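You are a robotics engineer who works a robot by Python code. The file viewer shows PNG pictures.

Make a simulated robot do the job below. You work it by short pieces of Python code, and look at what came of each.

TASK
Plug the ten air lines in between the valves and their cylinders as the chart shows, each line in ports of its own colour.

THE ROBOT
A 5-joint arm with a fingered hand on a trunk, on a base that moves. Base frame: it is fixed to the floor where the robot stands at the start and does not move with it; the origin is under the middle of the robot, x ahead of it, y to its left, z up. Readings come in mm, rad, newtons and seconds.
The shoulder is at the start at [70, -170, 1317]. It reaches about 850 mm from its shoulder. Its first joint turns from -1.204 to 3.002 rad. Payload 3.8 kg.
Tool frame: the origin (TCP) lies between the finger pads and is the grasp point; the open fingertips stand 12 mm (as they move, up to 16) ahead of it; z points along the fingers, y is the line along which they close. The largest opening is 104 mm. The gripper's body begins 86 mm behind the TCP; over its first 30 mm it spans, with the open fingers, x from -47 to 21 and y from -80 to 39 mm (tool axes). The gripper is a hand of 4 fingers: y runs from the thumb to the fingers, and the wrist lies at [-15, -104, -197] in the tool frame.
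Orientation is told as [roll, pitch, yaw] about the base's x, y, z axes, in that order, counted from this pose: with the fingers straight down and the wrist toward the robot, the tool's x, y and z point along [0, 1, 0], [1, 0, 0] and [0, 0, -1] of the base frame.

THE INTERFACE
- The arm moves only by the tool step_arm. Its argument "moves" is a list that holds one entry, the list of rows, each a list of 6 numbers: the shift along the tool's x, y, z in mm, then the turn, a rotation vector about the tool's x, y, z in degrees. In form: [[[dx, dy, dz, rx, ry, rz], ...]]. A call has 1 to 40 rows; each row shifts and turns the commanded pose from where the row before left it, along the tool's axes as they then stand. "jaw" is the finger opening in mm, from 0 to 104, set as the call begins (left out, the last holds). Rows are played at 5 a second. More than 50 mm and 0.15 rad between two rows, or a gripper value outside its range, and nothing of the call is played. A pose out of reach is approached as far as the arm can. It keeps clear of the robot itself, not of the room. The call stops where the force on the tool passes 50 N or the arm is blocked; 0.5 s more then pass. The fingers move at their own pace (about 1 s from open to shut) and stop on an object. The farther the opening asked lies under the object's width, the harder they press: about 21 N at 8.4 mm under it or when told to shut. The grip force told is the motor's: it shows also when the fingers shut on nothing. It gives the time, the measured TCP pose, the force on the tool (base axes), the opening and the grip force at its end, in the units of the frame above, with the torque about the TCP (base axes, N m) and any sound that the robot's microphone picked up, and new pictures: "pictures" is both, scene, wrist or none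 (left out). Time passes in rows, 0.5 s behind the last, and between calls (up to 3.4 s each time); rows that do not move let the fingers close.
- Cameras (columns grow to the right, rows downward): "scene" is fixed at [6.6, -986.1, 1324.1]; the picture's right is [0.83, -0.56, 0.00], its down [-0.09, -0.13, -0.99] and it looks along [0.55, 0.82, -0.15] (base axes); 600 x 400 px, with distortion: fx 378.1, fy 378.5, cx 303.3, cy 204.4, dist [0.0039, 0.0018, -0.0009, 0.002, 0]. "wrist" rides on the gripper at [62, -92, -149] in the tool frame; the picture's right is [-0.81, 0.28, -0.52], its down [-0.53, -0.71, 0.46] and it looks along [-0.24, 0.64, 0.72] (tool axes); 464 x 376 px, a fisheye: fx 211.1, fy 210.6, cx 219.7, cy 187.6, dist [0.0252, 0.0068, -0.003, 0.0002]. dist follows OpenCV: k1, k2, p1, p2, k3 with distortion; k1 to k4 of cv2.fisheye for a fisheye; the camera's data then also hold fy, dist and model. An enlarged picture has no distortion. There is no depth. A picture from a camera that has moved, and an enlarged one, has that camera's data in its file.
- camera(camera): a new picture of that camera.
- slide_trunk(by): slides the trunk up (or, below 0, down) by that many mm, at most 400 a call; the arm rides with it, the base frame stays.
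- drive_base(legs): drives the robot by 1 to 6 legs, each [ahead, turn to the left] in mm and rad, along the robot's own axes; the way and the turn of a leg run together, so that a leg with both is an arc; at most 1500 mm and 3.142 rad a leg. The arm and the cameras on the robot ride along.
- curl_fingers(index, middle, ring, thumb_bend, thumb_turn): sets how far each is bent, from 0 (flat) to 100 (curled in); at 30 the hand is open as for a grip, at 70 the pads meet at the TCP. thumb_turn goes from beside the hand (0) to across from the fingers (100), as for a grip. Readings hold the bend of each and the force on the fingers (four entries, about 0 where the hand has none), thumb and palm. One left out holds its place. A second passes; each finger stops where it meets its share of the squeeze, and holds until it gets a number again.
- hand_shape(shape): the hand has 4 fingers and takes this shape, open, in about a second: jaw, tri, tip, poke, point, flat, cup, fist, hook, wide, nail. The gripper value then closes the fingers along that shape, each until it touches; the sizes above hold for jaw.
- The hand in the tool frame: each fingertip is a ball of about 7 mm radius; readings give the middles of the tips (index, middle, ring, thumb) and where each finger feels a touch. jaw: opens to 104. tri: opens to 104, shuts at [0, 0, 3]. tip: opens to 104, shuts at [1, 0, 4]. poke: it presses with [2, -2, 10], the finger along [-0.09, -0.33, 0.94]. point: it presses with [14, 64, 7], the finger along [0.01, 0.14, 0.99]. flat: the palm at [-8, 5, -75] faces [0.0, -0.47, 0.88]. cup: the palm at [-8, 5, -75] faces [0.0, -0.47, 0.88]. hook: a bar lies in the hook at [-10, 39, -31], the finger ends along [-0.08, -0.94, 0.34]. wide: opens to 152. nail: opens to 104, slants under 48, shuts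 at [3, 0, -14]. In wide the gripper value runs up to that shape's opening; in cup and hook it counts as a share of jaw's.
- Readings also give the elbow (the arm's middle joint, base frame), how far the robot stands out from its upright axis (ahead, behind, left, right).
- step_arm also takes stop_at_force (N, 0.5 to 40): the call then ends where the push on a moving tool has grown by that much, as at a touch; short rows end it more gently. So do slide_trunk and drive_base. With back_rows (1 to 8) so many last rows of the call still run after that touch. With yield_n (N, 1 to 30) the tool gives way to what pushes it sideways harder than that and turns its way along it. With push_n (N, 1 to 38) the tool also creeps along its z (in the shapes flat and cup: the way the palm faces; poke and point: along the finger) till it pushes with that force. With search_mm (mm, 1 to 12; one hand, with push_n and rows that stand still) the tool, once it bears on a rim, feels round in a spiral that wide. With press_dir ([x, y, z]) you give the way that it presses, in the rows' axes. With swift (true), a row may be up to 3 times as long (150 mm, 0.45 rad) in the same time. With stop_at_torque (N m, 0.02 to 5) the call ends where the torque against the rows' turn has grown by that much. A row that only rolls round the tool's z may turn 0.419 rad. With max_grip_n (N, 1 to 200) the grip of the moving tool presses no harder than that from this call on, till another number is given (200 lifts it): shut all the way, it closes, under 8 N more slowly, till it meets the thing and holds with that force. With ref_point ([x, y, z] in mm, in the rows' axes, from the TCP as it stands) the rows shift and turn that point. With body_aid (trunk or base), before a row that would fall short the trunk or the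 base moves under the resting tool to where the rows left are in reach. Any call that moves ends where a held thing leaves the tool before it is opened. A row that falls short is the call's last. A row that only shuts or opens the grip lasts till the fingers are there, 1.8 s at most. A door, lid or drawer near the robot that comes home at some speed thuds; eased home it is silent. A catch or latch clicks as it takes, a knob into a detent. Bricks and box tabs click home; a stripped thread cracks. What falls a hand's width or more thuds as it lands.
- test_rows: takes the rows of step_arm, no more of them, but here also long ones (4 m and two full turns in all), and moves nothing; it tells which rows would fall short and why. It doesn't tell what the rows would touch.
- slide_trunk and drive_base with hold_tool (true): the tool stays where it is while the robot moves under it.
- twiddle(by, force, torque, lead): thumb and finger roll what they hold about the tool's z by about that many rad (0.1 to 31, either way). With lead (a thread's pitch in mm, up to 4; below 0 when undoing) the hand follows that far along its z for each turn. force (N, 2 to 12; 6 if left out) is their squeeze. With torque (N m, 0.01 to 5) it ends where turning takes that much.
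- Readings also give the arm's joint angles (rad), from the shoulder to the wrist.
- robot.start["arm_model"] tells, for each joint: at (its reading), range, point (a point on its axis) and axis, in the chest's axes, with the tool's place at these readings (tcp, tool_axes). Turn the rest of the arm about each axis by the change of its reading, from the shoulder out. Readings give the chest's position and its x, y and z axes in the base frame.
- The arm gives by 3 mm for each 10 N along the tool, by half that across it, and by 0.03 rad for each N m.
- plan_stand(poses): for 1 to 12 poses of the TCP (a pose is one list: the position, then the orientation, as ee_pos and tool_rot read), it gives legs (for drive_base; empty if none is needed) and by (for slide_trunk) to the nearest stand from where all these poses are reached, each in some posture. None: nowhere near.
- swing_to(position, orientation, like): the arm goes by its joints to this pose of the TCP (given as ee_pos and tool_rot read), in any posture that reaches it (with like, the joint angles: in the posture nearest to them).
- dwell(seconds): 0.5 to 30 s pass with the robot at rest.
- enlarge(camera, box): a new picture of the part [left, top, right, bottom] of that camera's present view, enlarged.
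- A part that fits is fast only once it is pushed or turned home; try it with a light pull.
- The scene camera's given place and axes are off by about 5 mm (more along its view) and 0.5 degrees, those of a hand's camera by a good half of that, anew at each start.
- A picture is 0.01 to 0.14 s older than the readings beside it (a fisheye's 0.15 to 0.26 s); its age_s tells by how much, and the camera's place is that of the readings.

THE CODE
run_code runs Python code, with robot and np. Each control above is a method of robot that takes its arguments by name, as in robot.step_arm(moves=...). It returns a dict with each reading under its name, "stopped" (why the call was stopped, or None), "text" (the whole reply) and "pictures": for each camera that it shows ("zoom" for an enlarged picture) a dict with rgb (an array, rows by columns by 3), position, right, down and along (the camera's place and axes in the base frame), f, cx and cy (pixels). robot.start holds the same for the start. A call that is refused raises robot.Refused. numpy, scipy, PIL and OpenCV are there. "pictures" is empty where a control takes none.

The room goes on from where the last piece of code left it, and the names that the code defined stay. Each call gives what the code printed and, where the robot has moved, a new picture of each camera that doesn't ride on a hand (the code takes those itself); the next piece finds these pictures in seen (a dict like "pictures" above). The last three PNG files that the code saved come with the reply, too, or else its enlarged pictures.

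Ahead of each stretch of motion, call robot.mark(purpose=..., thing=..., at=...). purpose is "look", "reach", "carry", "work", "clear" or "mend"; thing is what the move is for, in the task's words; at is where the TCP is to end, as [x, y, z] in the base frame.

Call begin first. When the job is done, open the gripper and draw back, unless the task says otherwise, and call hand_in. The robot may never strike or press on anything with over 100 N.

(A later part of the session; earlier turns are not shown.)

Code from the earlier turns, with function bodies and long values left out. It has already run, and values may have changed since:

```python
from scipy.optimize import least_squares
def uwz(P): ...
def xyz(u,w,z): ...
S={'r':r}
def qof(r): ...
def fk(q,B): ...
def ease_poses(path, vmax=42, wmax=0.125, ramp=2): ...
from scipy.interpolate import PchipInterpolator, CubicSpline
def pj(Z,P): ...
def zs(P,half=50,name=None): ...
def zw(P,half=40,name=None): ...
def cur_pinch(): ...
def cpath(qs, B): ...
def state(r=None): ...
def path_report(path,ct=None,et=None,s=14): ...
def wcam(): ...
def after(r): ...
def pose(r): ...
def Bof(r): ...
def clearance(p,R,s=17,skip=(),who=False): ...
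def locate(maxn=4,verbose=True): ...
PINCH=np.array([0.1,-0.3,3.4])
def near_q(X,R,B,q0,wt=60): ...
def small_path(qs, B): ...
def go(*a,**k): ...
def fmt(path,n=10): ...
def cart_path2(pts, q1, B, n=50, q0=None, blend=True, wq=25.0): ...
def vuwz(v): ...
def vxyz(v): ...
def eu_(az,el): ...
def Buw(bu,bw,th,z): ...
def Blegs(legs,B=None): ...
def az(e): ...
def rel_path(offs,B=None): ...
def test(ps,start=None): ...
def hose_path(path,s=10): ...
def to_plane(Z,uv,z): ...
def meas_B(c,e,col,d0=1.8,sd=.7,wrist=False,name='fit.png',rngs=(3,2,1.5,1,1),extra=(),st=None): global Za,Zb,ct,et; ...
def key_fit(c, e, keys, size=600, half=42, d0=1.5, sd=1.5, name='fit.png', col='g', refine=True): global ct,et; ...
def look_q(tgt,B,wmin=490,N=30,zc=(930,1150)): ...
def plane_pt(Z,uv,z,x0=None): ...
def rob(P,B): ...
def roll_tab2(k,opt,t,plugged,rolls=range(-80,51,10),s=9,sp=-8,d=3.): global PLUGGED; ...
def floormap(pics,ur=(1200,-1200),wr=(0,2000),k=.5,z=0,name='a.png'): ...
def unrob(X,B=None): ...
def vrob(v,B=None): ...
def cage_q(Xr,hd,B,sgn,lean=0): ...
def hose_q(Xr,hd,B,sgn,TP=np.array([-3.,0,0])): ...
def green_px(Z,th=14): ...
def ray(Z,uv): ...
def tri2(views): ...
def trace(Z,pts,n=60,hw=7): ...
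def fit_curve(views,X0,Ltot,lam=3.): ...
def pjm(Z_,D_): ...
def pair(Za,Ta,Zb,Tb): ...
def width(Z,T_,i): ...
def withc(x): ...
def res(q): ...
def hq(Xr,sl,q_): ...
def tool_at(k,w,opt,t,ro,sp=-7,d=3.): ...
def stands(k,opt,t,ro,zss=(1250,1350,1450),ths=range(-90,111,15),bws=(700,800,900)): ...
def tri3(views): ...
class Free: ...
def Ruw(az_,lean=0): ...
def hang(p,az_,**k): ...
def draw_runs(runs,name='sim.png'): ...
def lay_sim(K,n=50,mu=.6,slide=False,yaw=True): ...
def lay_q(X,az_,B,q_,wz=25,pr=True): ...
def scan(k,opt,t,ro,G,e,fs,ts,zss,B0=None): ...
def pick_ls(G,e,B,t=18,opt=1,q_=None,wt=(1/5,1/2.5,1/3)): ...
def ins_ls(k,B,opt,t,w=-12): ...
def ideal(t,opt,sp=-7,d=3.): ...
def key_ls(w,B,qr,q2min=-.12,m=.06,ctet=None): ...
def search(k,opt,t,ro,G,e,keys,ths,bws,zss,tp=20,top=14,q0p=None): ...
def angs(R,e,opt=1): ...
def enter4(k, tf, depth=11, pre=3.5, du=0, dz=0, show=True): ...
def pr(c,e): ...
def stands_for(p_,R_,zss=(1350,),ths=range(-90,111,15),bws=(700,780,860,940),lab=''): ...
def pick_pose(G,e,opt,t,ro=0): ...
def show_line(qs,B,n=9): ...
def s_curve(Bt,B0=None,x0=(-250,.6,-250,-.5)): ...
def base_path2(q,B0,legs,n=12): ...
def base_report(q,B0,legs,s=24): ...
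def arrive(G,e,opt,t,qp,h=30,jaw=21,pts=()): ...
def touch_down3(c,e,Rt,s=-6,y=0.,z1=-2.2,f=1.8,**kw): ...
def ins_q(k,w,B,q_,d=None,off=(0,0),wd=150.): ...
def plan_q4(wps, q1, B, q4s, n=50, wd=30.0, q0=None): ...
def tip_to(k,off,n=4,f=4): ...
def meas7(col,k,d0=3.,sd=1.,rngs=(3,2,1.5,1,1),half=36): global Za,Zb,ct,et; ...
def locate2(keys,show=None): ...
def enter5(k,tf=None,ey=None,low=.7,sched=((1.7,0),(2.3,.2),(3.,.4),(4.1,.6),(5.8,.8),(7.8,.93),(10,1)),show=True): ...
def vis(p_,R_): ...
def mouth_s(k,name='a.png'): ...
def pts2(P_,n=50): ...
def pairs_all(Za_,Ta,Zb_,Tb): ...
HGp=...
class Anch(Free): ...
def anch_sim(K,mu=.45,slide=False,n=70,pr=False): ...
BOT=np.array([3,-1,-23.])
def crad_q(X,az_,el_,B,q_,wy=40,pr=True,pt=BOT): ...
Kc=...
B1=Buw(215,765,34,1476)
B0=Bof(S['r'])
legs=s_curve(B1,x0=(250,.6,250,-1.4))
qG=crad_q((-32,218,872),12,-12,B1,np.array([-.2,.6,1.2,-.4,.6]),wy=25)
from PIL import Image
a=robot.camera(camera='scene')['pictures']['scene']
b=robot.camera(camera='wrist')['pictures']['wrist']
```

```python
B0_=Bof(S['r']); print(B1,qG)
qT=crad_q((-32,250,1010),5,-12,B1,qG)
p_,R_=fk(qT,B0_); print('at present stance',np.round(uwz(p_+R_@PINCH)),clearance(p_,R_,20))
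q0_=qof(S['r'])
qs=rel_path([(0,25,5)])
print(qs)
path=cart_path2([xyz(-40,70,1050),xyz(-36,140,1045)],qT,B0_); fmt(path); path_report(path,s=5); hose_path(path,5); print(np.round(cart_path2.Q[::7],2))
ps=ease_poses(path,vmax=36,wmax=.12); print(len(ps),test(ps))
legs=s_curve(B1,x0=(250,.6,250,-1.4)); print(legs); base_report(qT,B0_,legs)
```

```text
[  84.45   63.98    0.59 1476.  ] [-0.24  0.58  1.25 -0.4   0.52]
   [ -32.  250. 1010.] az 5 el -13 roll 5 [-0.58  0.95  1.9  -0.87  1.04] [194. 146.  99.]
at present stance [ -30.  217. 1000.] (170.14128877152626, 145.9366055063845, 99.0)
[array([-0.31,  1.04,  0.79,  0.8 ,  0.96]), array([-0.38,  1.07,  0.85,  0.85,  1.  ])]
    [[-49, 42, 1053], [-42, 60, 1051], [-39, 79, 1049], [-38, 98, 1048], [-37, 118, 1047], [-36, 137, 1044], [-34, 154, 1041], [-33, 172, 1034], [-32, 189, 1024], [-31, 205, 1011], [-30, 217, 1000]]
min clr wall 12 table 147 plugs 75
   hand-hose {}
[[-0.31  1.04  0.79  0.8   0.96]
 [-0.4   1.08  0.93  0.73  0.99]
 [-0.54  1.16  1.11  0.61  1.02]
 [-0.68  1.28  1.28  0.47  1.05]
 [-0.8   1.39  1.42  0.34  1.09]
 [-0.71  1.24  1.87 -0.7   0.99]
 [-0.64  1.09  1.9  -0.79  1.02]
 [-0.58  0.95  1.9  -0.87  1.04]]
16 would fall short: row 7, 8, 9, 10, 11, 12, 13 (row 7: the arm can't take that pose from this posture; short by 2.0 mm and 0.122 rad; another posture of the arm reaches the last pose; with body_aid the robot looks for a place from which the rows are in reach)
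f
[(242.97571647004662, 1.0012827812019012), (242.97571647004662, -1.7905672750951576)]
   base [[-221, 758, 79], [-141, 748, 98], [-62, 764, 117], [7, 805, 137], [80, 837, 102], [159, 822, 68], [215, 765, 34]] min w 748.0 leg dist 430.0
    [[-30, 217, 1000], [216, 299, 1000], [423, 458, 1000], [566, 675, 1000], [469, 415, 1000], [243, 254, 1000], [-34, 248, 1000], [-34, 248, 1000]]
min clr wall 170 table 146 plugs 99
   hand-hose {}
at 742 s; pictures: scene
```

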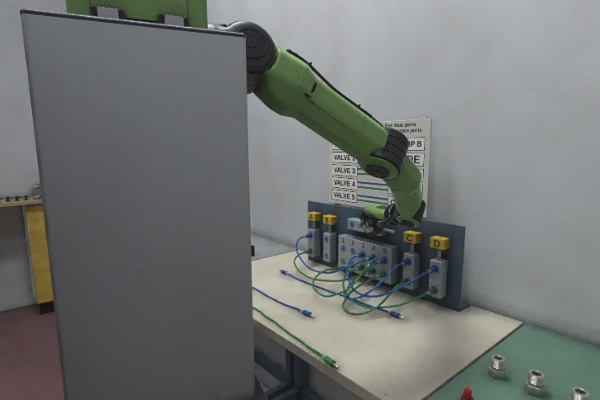

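```python
q1_=np.array([-.47,1.1,1.03,.66,1.0])
path=cpath([q0_,q1_,qT],B0_); fmt(path); path_report(path,s=5); hose_path(path,5)
ps=ease_poses(path,vmax=36,wmax=.12); print(len(ps),test(ps))
```

```text
[[-49, 42, 1053], [-47, 63, 1049], [-39, 86, 1043], [-21, 108, 1038], [-7, 127, 1033], [5, 145, 1027], [12, 160, 1020], [13, 174, 1013], [6, 188, 1007], [-8, 202, 1003], [-30, 217, 1000]]
min clr wall 12 table 146 plugs 75
   hand-hose {}
11 every row is in reach
fingertips at the last pose, as now bent (base frame): [[656.0, -113.0, 1002.0], [652.0, -124.0, 1043.0], [662.0, -136.0, 1054.0], [651.0, -122.0, 1003.0]]
at 742 s; pictures: scene
```

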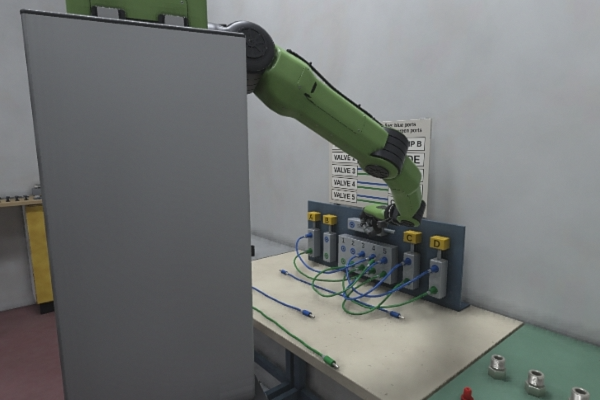

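```python
robot.mark(purpose='mend',thing='green air line of valve 2',at=[float(x) for x in xyz(-32,218,885)])
r=go(ps,jaw=34); print(r['stopped'])
def res_(x): B_=Blegs([(x[0],x[1]),(120,x[2])],Bof(S['r'])); return np.r_[B_[:2]-B1[:2],(B_[2]-B1[2])*500]
x=least_squares(res_,[350,.8,-1.5]).x; legs=[(float(x[0]),float(x[1])),(120.,float(x[2]))]; print(legs); base_report(qof(S['r']),Bof(S['r']),legs)
```

```text
t 744.4 stop: None uwz [-28.39 212.38 985.59] F(u,w,z) [-0.54 -0.34 -0.3 ] w 34.2 gf 0.1 q [-0.57  0.93  1.89 -0.86  1.02] zs 1479.6 {}
   err(u,w,z) [ 4.06  0.19 -1.88] deg [-0.01  0.1  -0.07] 11 rows
None
[(341.70264858755894, 0.817578835027238), (120.0, -1.606863328920494)]
   base [[-218, 758, 79], [-106, 740, 95], [6, 753, 110], [112, 795, 126], [150, 805, 95], [188, 794, 65], [215, 765, 34]] min w 740.0 leg dist 431.0
    [[-26, 218, 998], [224, 271, 998], [451, 390, 998], [638, 566, 998], [485, 339, 998], [239, 222, 998], [-33, 248, 998], [-33, 248, 998]]
min clr wall 170 table 144 plugs 99
   hand-hose {}
at 744 s; pictures: scene
```

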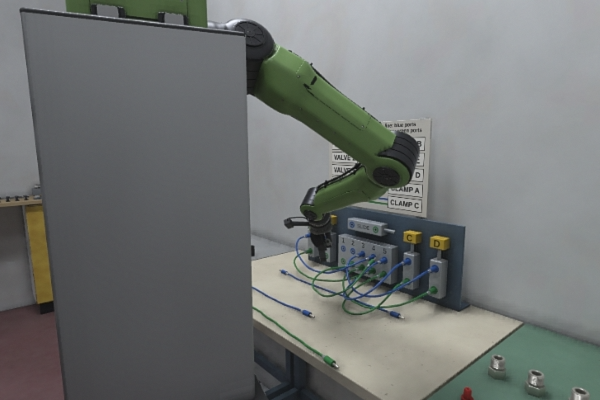

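```python
legs=s_curve(B1,x0=(250,.6,250,-1.4)); print(legs)
r=after(robot.drive_base(legs=[list(l) for l in legs])); print(r['stopped']); locate(); B=Bof(S['r']); print(np.round(uwz(np.r_[B[:2],0])[:2]),np.degrees(B[2]),B[3])
Image.fromarray(S['r']['W']['rgb']).resize((928,752)).save('wr.png')
```

```text
[(241.52142631395742, 1.0021978771405797), (241.52142631395742, -1.7914823710338361)]
t 751.5 stop: None uwz [-43.59 245.08 985.51] F(u,w,z) [-0.07  0.31 -0.5 ] w 34.2 gf 0.1 q [-0.56  0.93  1.89 -0.87  1.02] zs 1479.3 {}
   B [88.106, 63.524, 0.585, 1477.602]
None
   locate ['Sg', 'Sb', '2b', '1b'] corr(u,w,z) [ 1.58 -1.25  0.69] res 0.23 read- [ 0.5 -2.6  1.4] fk- [ 0.5 -1.2  1.1]
[216. 760.] 33.51844290580858 1478.1835715584266
at 751 s; pictures: scene, wr.png
```

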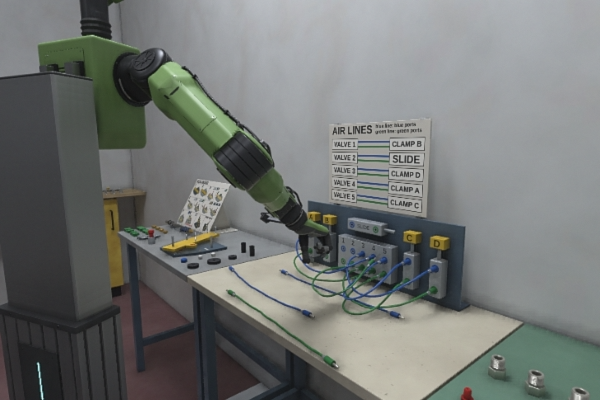

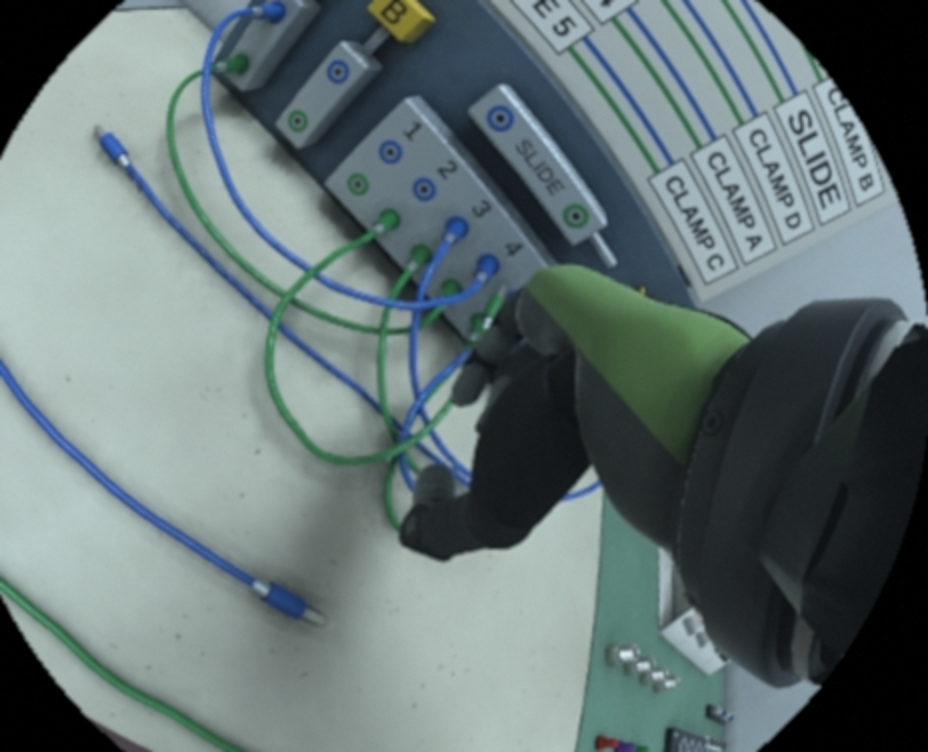

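```python
from PIL import ImageDraw
print(type(HGp),np.shape(HGp)); H_=np.array(HGp); print(np.round(H_[::max(1,len(H_)//12)]))
Hx=H_ if H_[:,0].mean()>400 else np.array([xyz(*h) for h in H_])
def ov(Z,pts,name,col=(255,0,0),sc=1):
    im=Image.fromarray(Z['rgb']); d=ImageDraw.Draw(im)
    for P in pts:
        u,v=pj(Z,P); d.ellipse([u-1.5,v-1.5,u+1.5,v+1.5],fill=col)
    im.save(name); print(im.size)
Z=zw(xyz(-20,200,880),70); ov(Z,Hx,'a.png')
Z=zs(xyz(-20,170,890),50); ov(Z,Hx,'b.png')
```

```text
<class 'numpy.ndarray'> (16, 3)
[[-73.  44. 948.]
 [-76.  66. 940.]
 [-83. 101. 926.]
 [-88. 133. 910.]
 [-85. 162. 897.]
 [-74. 187. 886.]
 [-55. 207. 877.]
 [-27. 219. 876.]
 [ 13. 213. 882.]
 [ 33. 198. 888.]
 [ 47. 179. 894.]
 [ 53. 150. 904.]
 [ 53. 124. 910.]
 [ 53.  80. 908.]
 [ 46.  37. 906.]
 [ 46.  13. 906.]]
(464, 464)
(600, 396)
at 751 s; pictures: a.png, b.png
```

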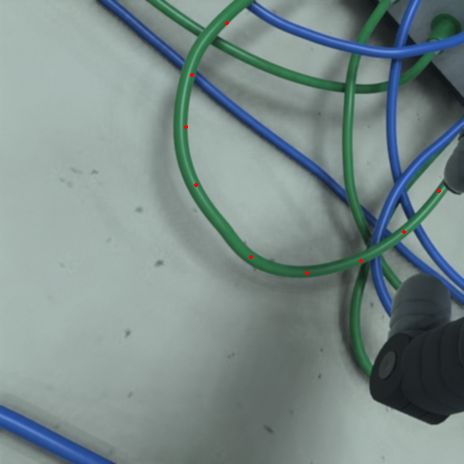

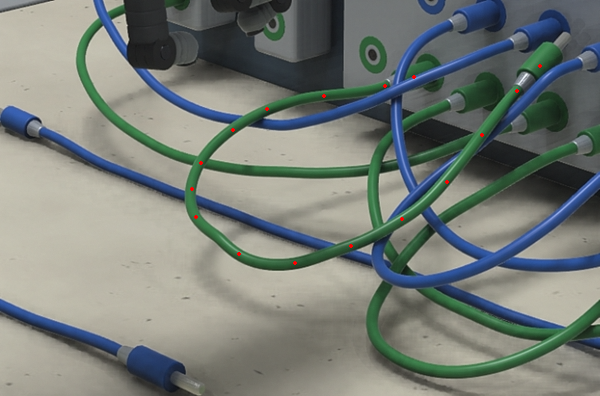

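```python
B=Bof(S['r'])
qG=crad_q((-30,219,869),10,-10,B,qG)
pG,RG=fk(qG,B); print('x',np.round(vuwz(RG[:,0]),2),'y',np.round(vuwz(RG[:,1]),2),'z',np.round(vuwz(RG[:,2]),2))
Hd=PchipInterpolator(np.arange(len(Hx)),Hx)(np.linspace(0,len(Hx)-1,300)); Ht=(Hd-pG)@RG; m=np.abs(Ht[:,0]-3)<22; m&=np.linalg.norm(Ht,axis=1)<70; print(np.round(Ht[m][::4],1))
qH=near_q(pG+RG@PINCH-RG[:,2]*40,RG,B,qG); print(qH)
path=cpath([qof(S['r']),qH,qG],B); fmt(path); path_report(path,s=34); hose_path(path,34)
ps=ease_poses(path,vmax=26,wmax=.12); print(len(ps),test(ps))
```

```text
[-30. 219. 869.] az 8 el -13 roll 4 [-0.22  0.56  1.25 -0.46  0.54] [163.   7.  99.]
x [ 0.97  0.14 -0.22] y [ 0.16 -0.99  0.06] z [-0.21 -0.1  -0.97]
[[-17.7   4.1 -25.8]
 [-11.9   1.6 -27. ]
 [ -5.8  -0.2 -28.3]
 [  0.3  -0.6 -29.6]
 [  6.5   0.7 -31. ]
 [ 13.9   3.  -33.3]
 [ 22.1   5.7 -36.3]]
[-0.3   0.61  1.46 -0.6   0.61]
    [[-36, 246, 999], [-34, 242, 986], [-32, 239, 973], [-30, 235, 959], [-28, 231, 944], [-26, 228, 930], [-25, 225, 916], [-24, 222, 902], [-25, 219, 888], [-28, 218, 873], [-32, 218, 860]]
min clr wall 161 table 6 plugs 99
   hand-hose {}
8 every row is in reach
fingertips at the last pose, as now bent (base frame): [[680.0, -118.0, 863.0], [652.0, -129.0, 896.0], [652.0, -143.0, 908.0], [633.0, -130.0, 861.0]]
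at 751 s; pictures: scene
```

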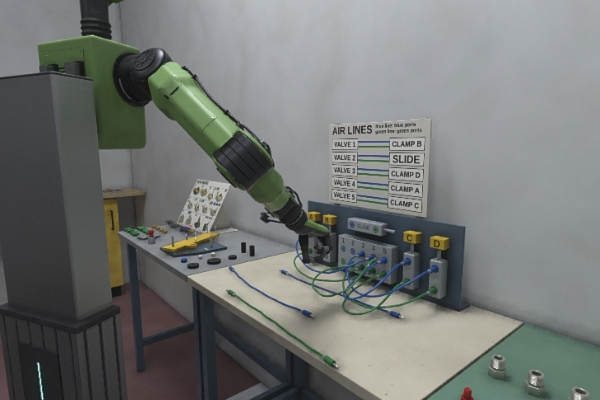

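```python
r=go(ps,stop_at_force=None) if False else go(ps); print(r['stopped']); state(); locate()
Image.fromarray(wcam()['rgb']).resize((928,752)).save('wr.png'); Z=zs(xyz(-30,200,880),45,'b.png'); Z=zw(cur_pinch(),50,'a.png')
```

```text
t 753.4 stop: None uwz [-37.74 214.67 848.59] F(u,w,z) [ 0.11  0.09 -0.3 ] w 34.2 gf 0.0 q [-0.22  0.56  1.25 -0.47  0.54] zs 1479.3 {}
   err(u,w,z) [-0.34 -0.89  1.32] deg [ 0.06  0.07 -0.22] 8 rows
None
   tips [1.3, 23.7, -14.1] [2.1, -24.9, -15.0] ff [0.1, 0.0, 0.0, 0.0, 0.0, 0.0] bend [69.0, 93.0, 95.0, 49.0, 100.0] touch None T [0.01, -0.01, 0.01]
   locate ['2b', '1g', '1b', 'Sb'] corr(u,w,z) [-1.54  0.75  1.42] res 0.07 read- [ 0.8  0.3 -1.1] fk- [ 0.5  1.1 -0.8]
Traceback (most recent call last):
  File "code537", line 2, in <module>
    Image.fromarray(wcam()['rgb']).resize((928,752)).save('wr.png'); Z=zs(xyz(-30,200,880),45,'b.png'); Z=zw(cur_pinch(),50,'a.png')
                    ~~~~~~^^^^^^^
KeyError: 'rgb'
at 753 s; pictures: scene, 2247_zoom.png, 2248_zoom.png, 2249_zoom.png
```

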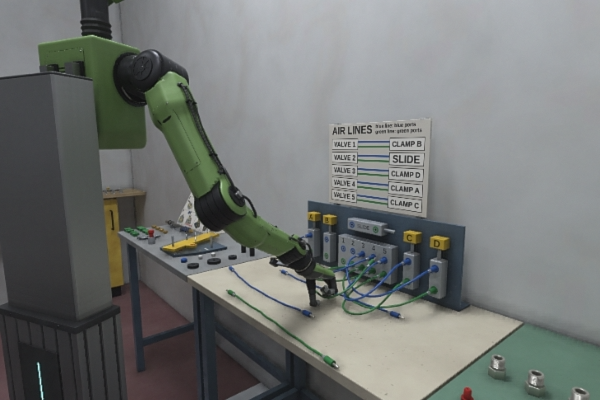

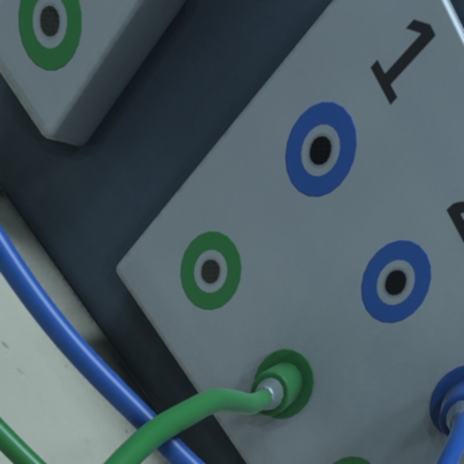

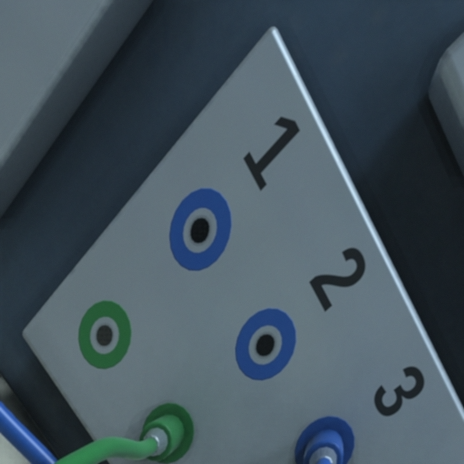

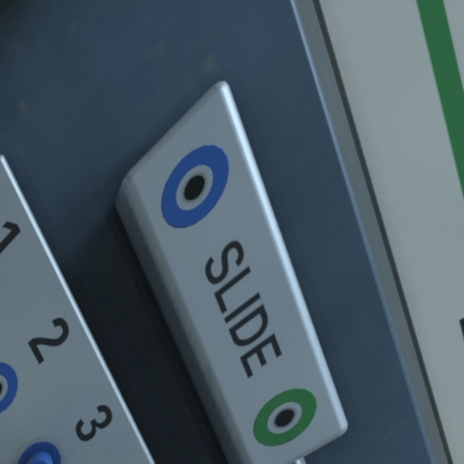

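```python
def wr(name='wr.png'):
    b=robot.camera(camera='wrist')['pictures']['wrist']; Image.fromarray(b['rgb']).resize((928,752)).save(name)
wr(); Z=zs(xyz(-30,200,880),45,'b.png'); Z=zw(cur_pinch(),60,'a.png')
```

```text
at 753 s; pictures: wr.png, b.png, a.png
```

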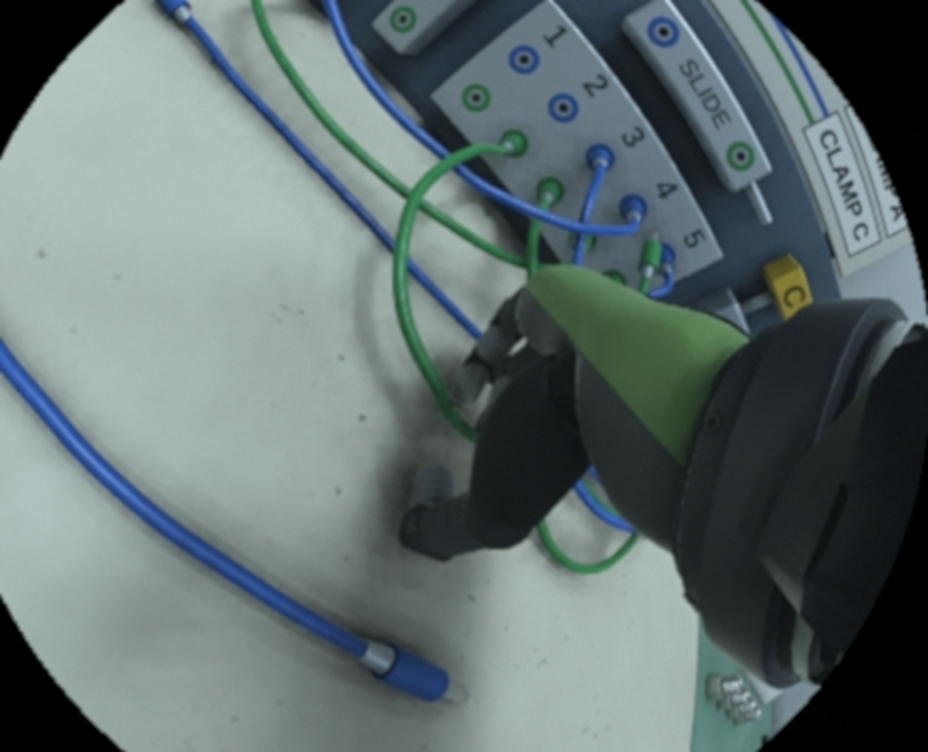

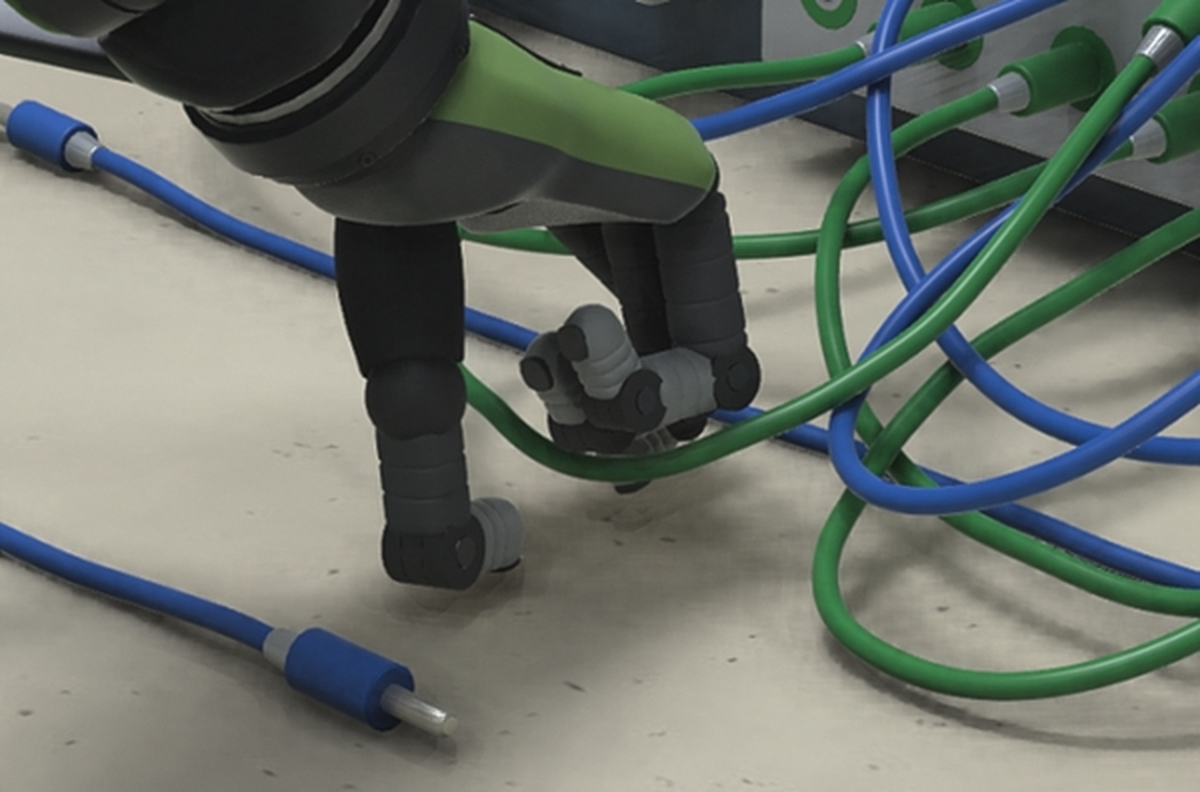

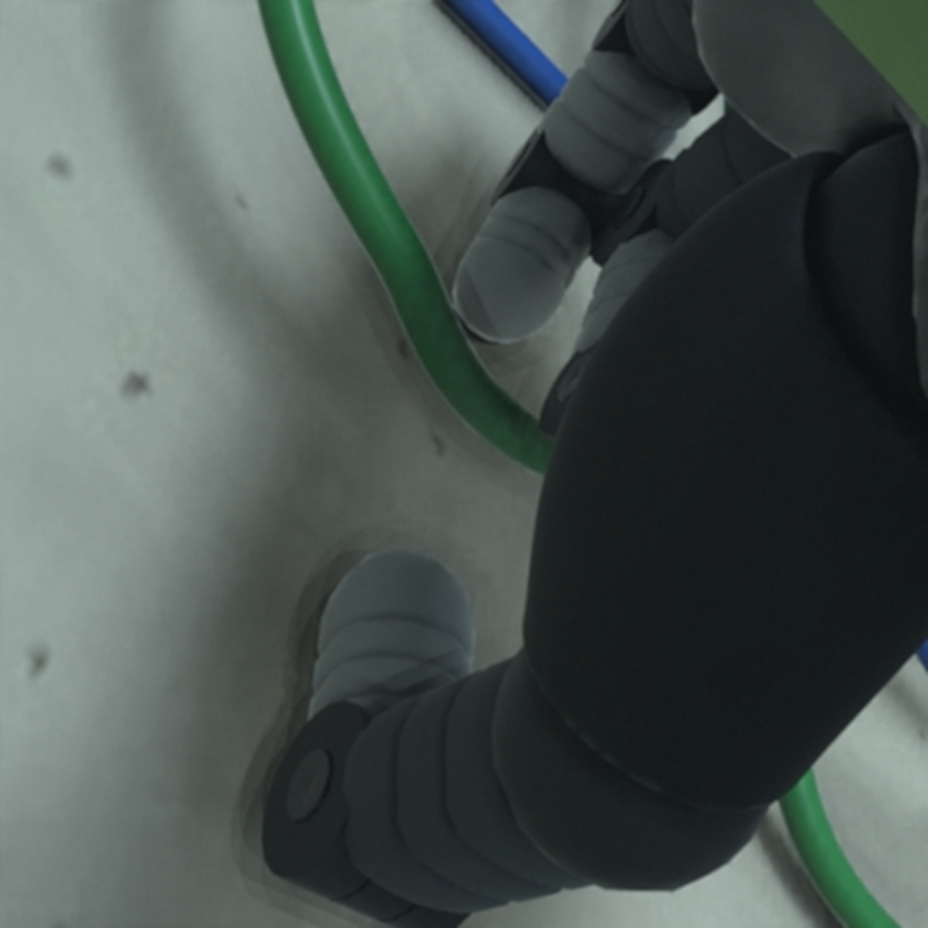

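```python
r=go([pose(S['r'])],jaw=0,max_grip_n=8,check=False); print(r['stopped']); state(); Z=zs(xyz(-30,200,880),45,'b.png'); Z=zw(cur_pinch(),60,'a.png')
```

```text
t 755.3 stop: None uwz [-38.08 214.64 848.93] F(u,w,z) [ 0.2  -0.93 -0.3 ] w 0.0 gf 0.0 q [-0.22  0.56  1.26 -0.47  0.54] zs 1479.3 {}
   err(u,w,z) [ 1.24 -0.75 -1.14] deg [-0.06  0.04  0.01] 1 rows
None
   tips [3.5, 3.6, -14.1] [1.4, -9.3, -14.6] ff [0.1, 0.0, 0.0, 0.1, 0.0, 0.0] bend [77.0, 93.0, 95.0, 50.0, 100.0] touch None T [-0.01, 0.01, -0.02]
at 757 s; pictures: scene, b.png, a.png
```

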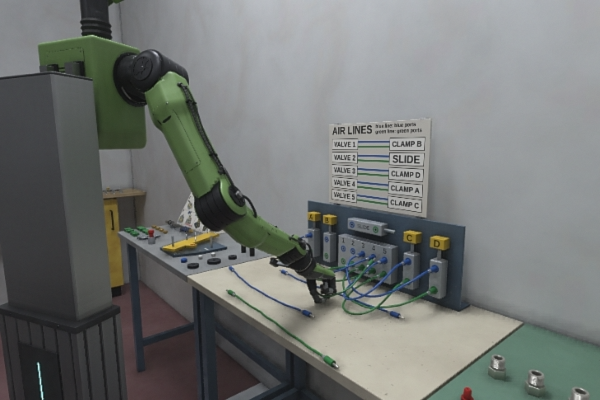

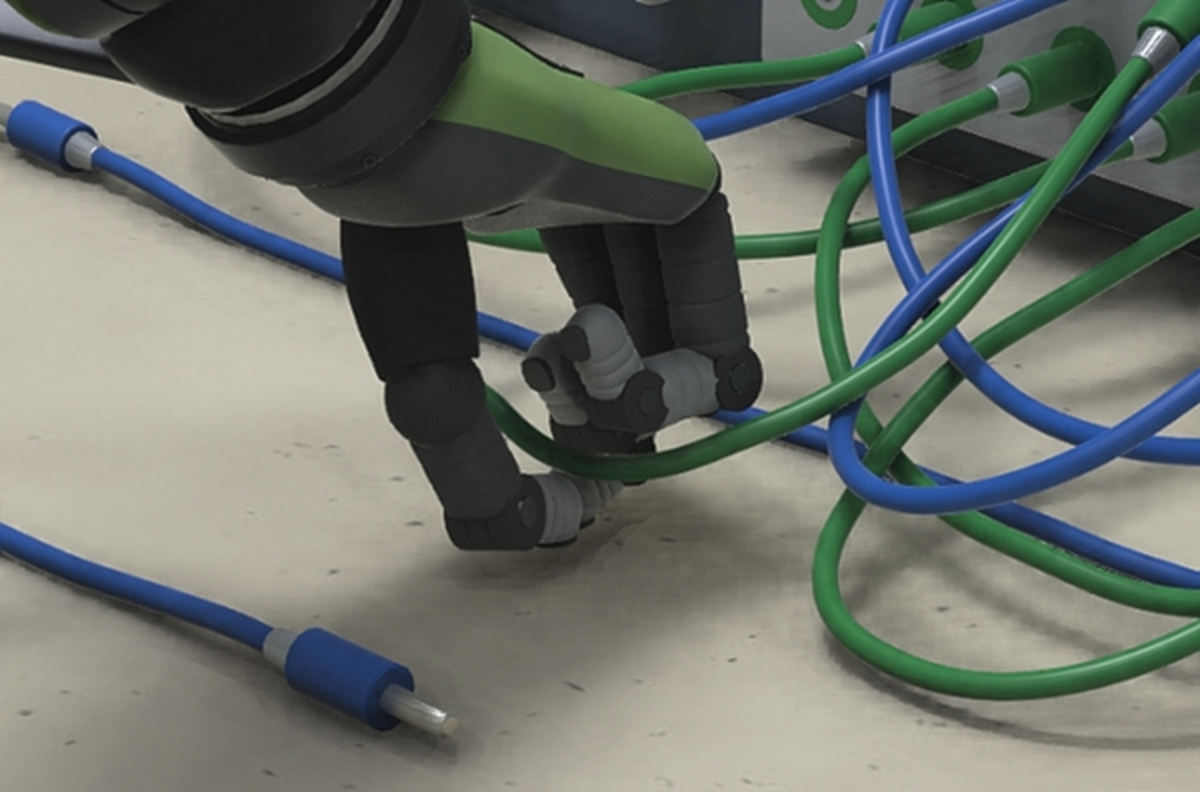

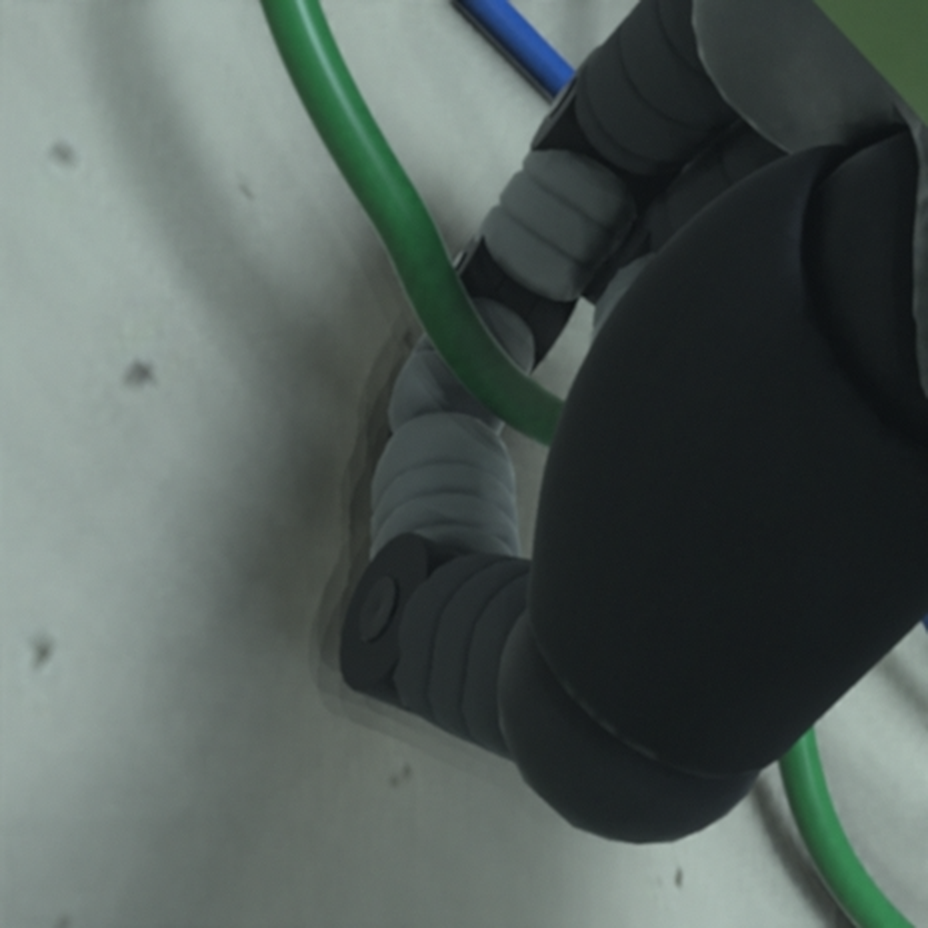

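```python
B=Bof(S['r']); keys=[(-30,208,960,-10,-10),(-18,220,1060,-45,0),(10,252,1125,-80,0),(130,255,1100,-105,0),(243,215,1020,-120,0),(280,205,930,-125,0),(282,205,900,-125,0)]
q=qof(S['r']); QK=[q]
for k_ in keys: q=crad_q(k_[:3],k_[3],k_[4],B,q); QK.append(q)
path=cpath(QK[:4],B); fmt(path); path_report(path,s=2); hose_path(path,2)
ps=ease_poses(path,vmax=24,wmax=.11); print(len(ps),test(ps))
```

```text
[-30. 208. 960.] az -10 el -11 roll 2 [-0.27  0.68  1.63 -0.99  0.9 ] [150.  97.  99.]
   [ -18.  220. 1060.] az -46 el -1 roll 5 [-0.22  0.75  1.96 -1.6   1.49] [176. 197.  99.]
   [   9.  251. 1123.] az -69 el 15 roll 2 [-0.2   0.74  2.21 -1.93  1.96] [233. 260.  99.]
   [ 129.  254. 1097.] az -97 el 22 roll -25 [-0.04  0.37  2.17 -1.93  2.25] [242. 218.  99.]
   [ 243.  214. 1017.] az -119 el 2 roll -31 [ 0.32  0.09  1.54 -1.93  2.52] [173. 134.  99.]
   [280. 205. 930.] az -130 el -10 roll -14 [ 0.79  0.03  0.38 -1.61  2.69] [78. 57. 96.]
   [281. 206. 901.] az -128 el -8 roll -19 [ 0.74  0.03  0.38 -1.47  2.67] [90. 25. 86.]
    [[-33, 217, 862], [-36, 211, 889], [-36, 208, 917], [-33, 207, 944], [-30, 208, 970], [-29, 209, 996], [-27, 212, 1023], [-21, 218, 1047], [-11, 228, 1070], [0, 238, 1093], [9, 249, 1114]]
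min clr wall 159 table 8 plugs 99
   hand-hose {'3bDb': (14, 18, 157, 14), '5bCb': (14, 18, 173, 8)}
17 every row is in reach
fingertips at the last pose, as now bent (base frame): [[623.0, -89.0, 1113.0], [599.0, -92.0, 1152.0], [581.0, -98.0, 1155.0], [617.0, -81.0, 1113.0]]
at 760 s; pictures: scene
```

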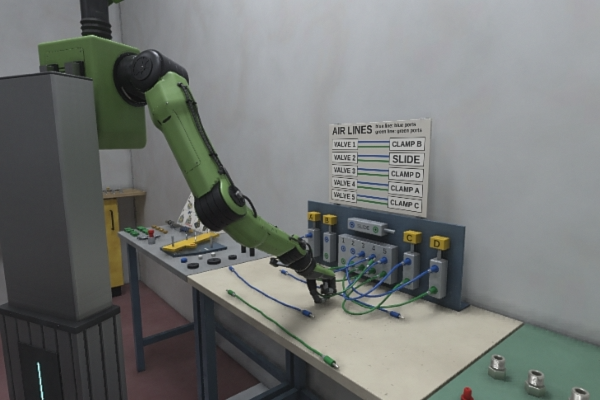

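```python
r=go(ps); print(r['stopped']); state(); wr(); Z=zs(xyz(-10,170,1000),100,'b.png')
```

```text
t 766.1 stop: None uwz [   9.61  233.11 1081.94] F(u,w,z) [  7.45 -31.1  -31.5 ] w 0.0 gf 8.0 q [-0.2   0.73  2.17 -1.89  1.95] zs 1479.4 {}
   err(u,w,z) [  0.83 -14.81 -17.67] deg [0.55 1.15 0.39] 17 rows
None
   tips [1.9, 9.3, -6.5] [2.5, -0.7, -15.5] ff [0.0, 0.1, 0.1, 0.0, 0.0, 0.0] bend [73.0, 100.0, 100.0, 98.0, 100.0] touch None T [0.07, 0.51, 0.28]
at 766 s; pictures: scene, wr.png, b.png
```

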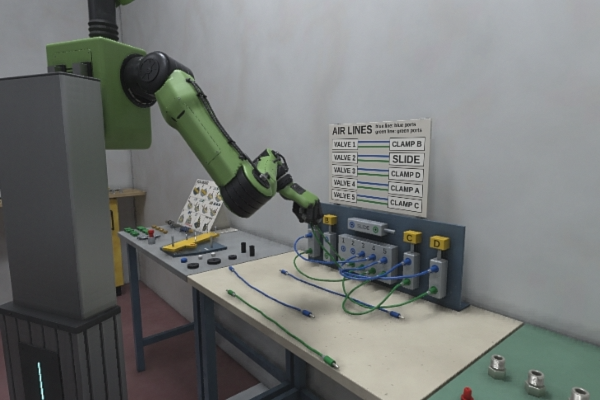

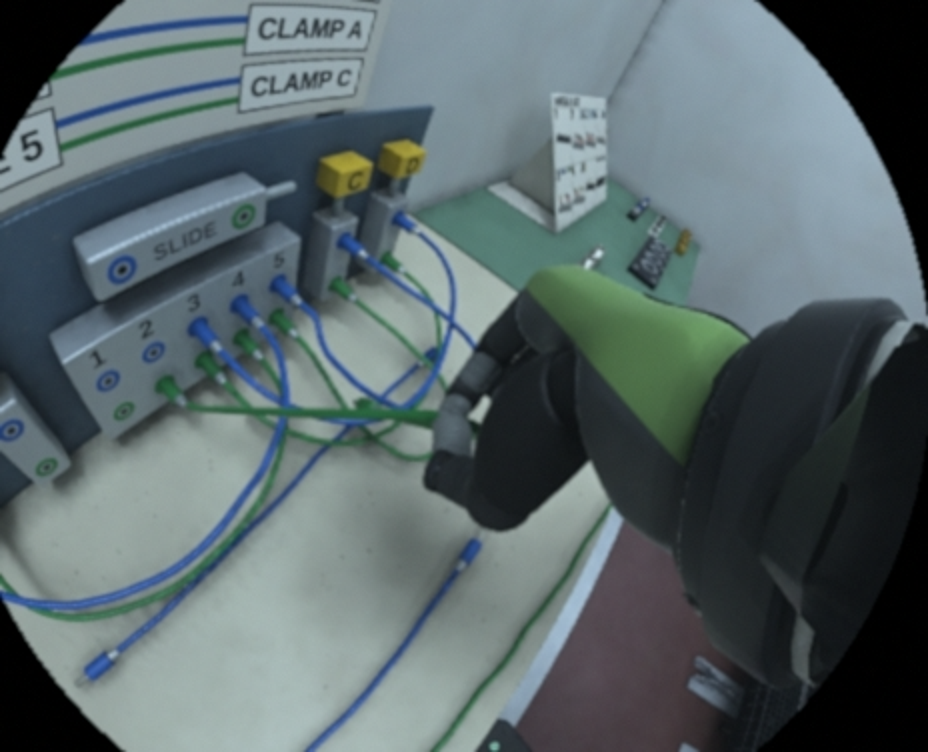

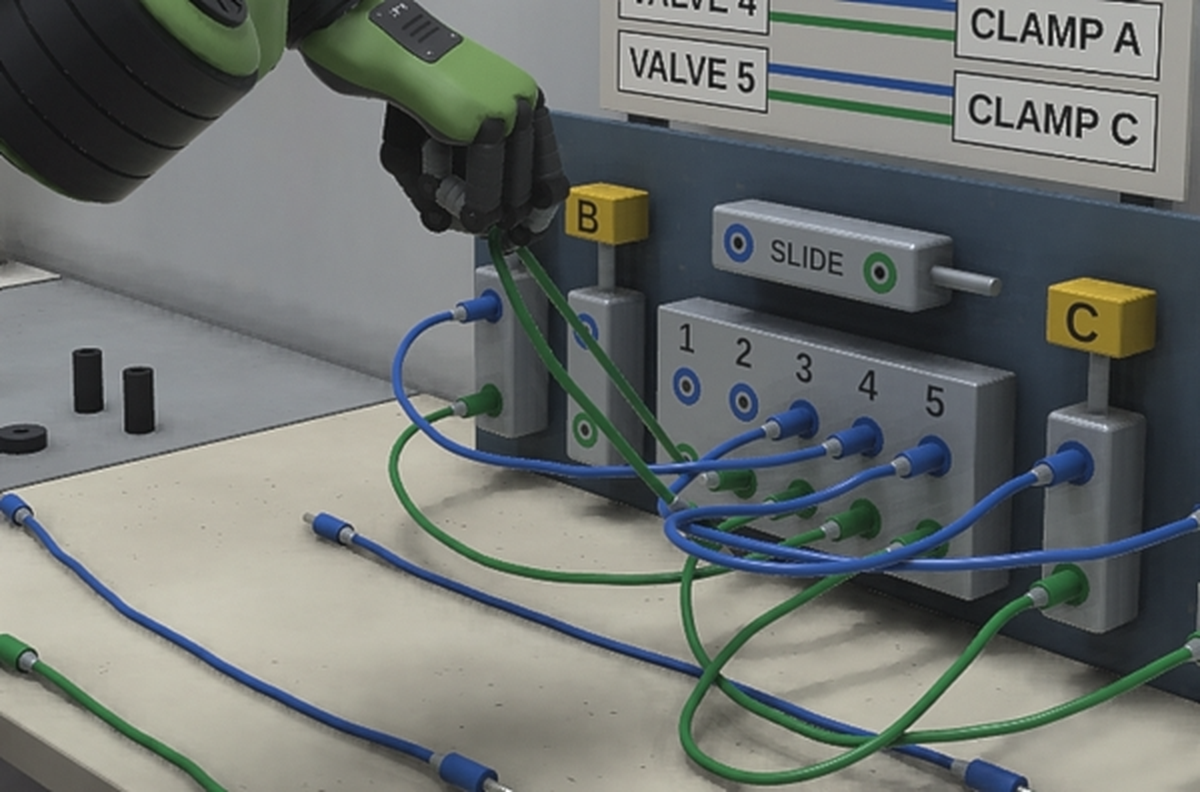

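```python
B=Bof(S['r']); q=qof(S['r']); p,R=pose(S['r'])
q2=near_q(p+R@PINCH+vxyz((2,-9,-9)),R,B,q)
ps=ease_poses(small_path([q,q2],B),vmax=8,wmax=.05,ramp=1)
r=go(ps); print(r['stopped']); state(); Z=zs(xyz(-30,120,950),45,'b.png'); Z=zs(xyz(10,230,1090),35,'c.png'); Z=zw(xyz(-30,120,950),55,'a.png')
```

```text
t 767.3 stop: None uwz [   9.72  229.24 1079.  ] F(u,w,z) [  3.52 -21.11 -21.4 ] w 0.0 gf 8.2 q [-0.17  0.7   2.13 -1.88  1.93] zs 1479.9 {}
   err(u,w,z) [-1.99  5.08  6.07] deg [-0.1  -0.25 -0.26] 3 rows
None
   tips [3.2, 8.4, -7.3] [3.1, -1.0, -16.8] ff [0.0, 0.0, 0.1, 0.0, 0.0, 0.0] bend [73.0, 100.0, 100.0, 99.0, 100.0] touch None T [0.07, 0.37, 0.2]
at 767 s; pictures: scene, b.png, c.png, a.png
```

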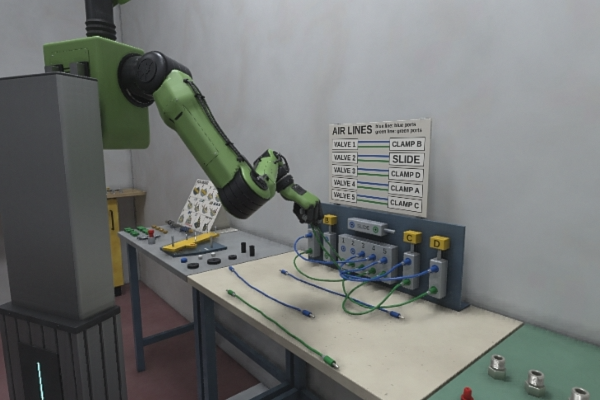

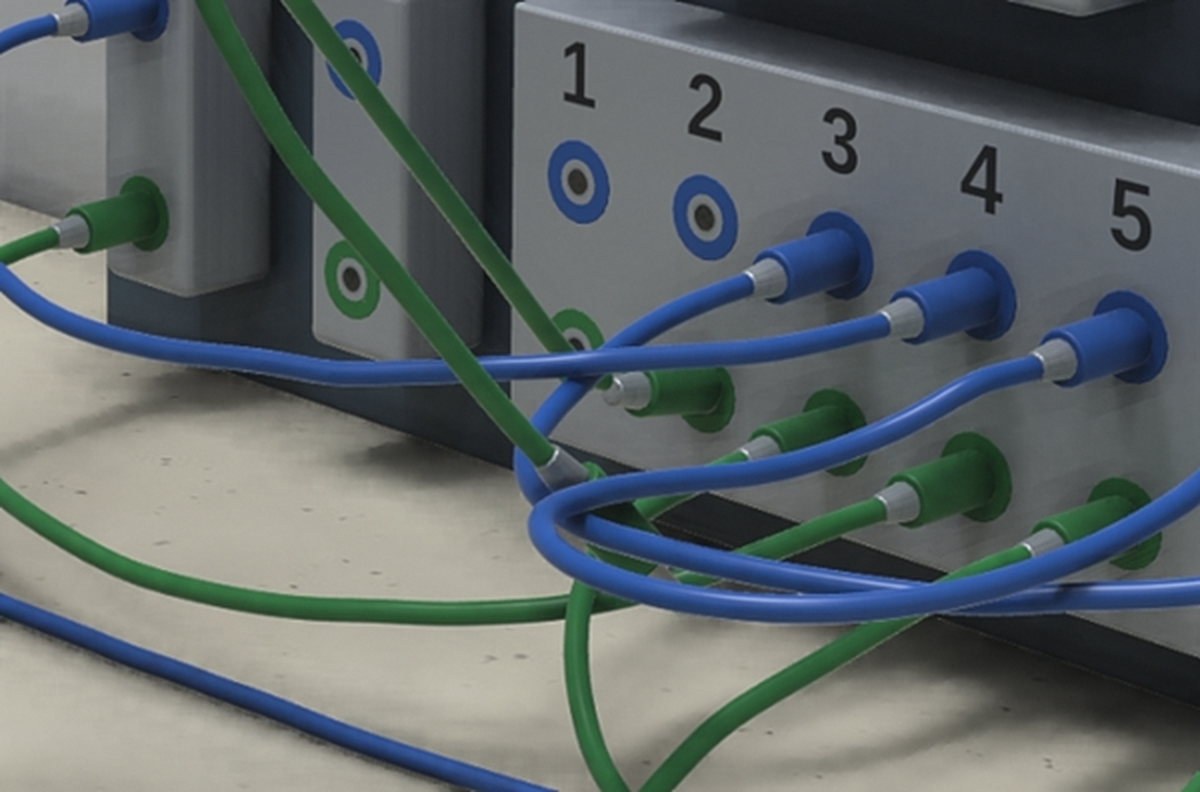

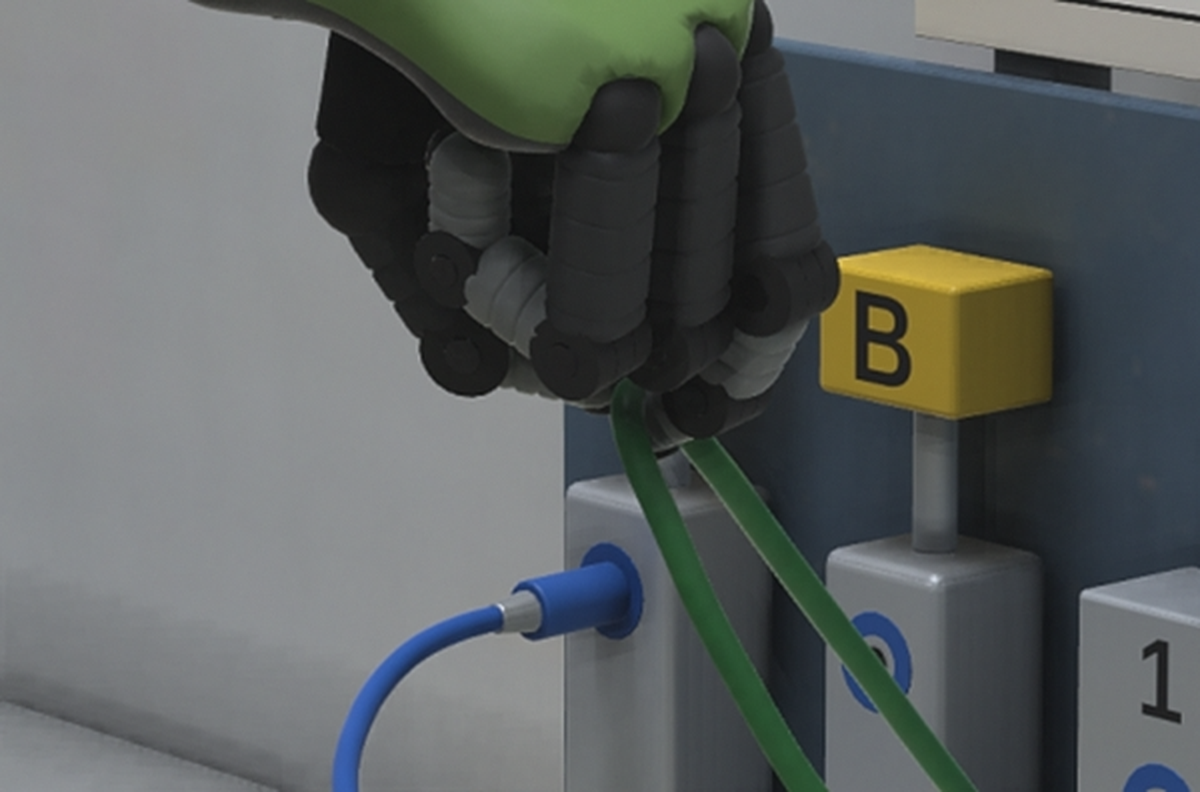

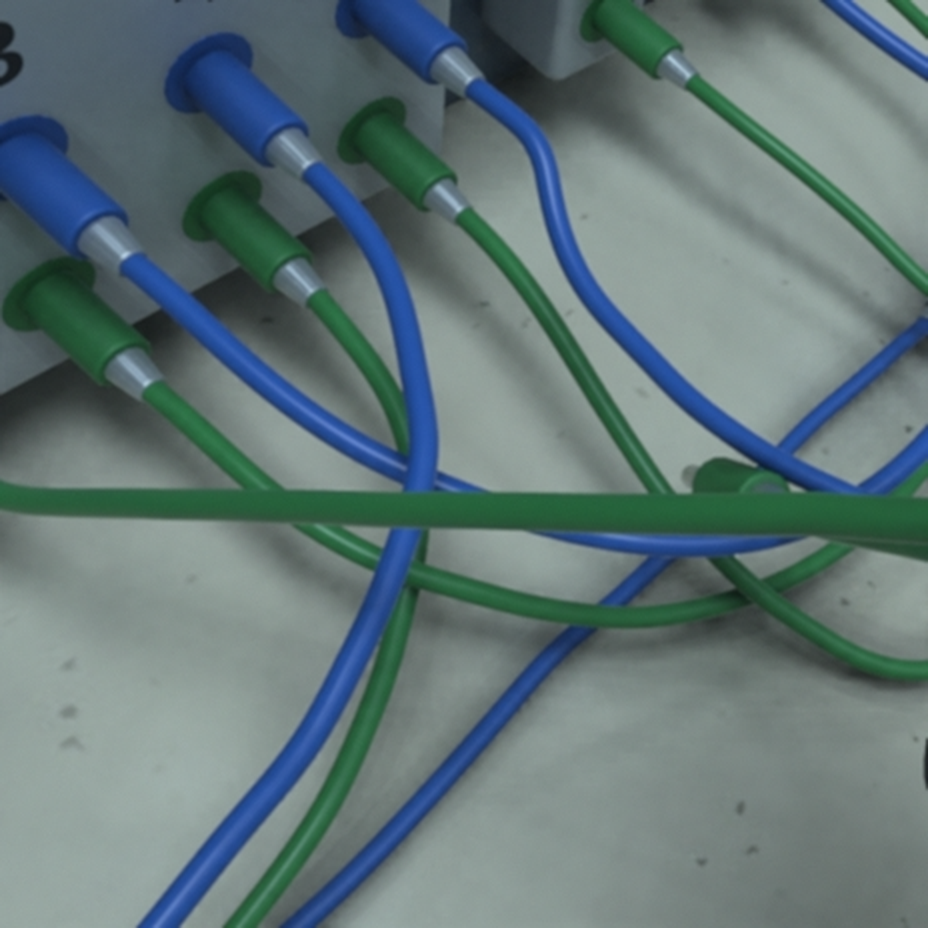

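```python
B=Bof(S['r']); q=qof(S['r']); p,R=pose(S['r']); print(np.round(uwz(p+R@BOT)))
keys=[(-3,200,1068,-65,10),(-28,140,1090,-65,10),(-45,85,1120,-65,10),(-35,78,1158,-65,15)]
QK=[q]
for k_ in keys: q=crad_q(k_[:3],k_[3],k_[4],B,q); QK.append(q); print('      d2g',round(np.linalg.norm(np.array(k_[:3])-[46,45,906])))
path=cpath(QK[:4],B); fmt(path); path_report(path,s=2)
ps=ease_poses(path,vmax=18,wmax=.1); print(len(ps),test(ps))
```

```text
[  10.  232. 1102.]
   [  -3.  200. 1068.] az -65 el 10 roll 1 [-0.11  0.68  1.93 -1.74  1.78] [172. 204.  99.]
      d2g 229
   [ -28.  140. 1090.] az -66 el 10 roll 4 [ 0.05  0.72  1.75 -1.7   1.69] [116. 228.  99.]
      d2g 220
   [ -45.   85. 1120.] az -66 el 9 roll 4 [ 0.24  0.73  1.57 -1.66  1.56] [ 75. 257.  99.]
      d2g 236
   [ -35.   78. 1158.] az -67 el 14 roll 5 [ 0.26  0.76  1.66 -1.7   1.61] [ 90. 294.  99.]
      d2g 267
    [[10, 230, 1093], [6, 220, 1077], [2, 208, 1065], [-4, 197, 1058], [-12, 183, 1059], [-19, 164, 1067], [-26, 146, 1077], [-32, 129, 1085], [-37, 113, 1093], [-42, 97, 1102], [-46, 83, 1111]]
min clr wall 79 table 203 plugs 99
13 every row is in reach
fingertips at the last pose, as now bent (base frame): [[786.0, -129.0, 1119.0], [761.0, -126.0, 1167.0], [745.0, -133.0, 1170.0], [780.0, -121.0, 1128.0]]
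at 767 s; pictures: scene
```

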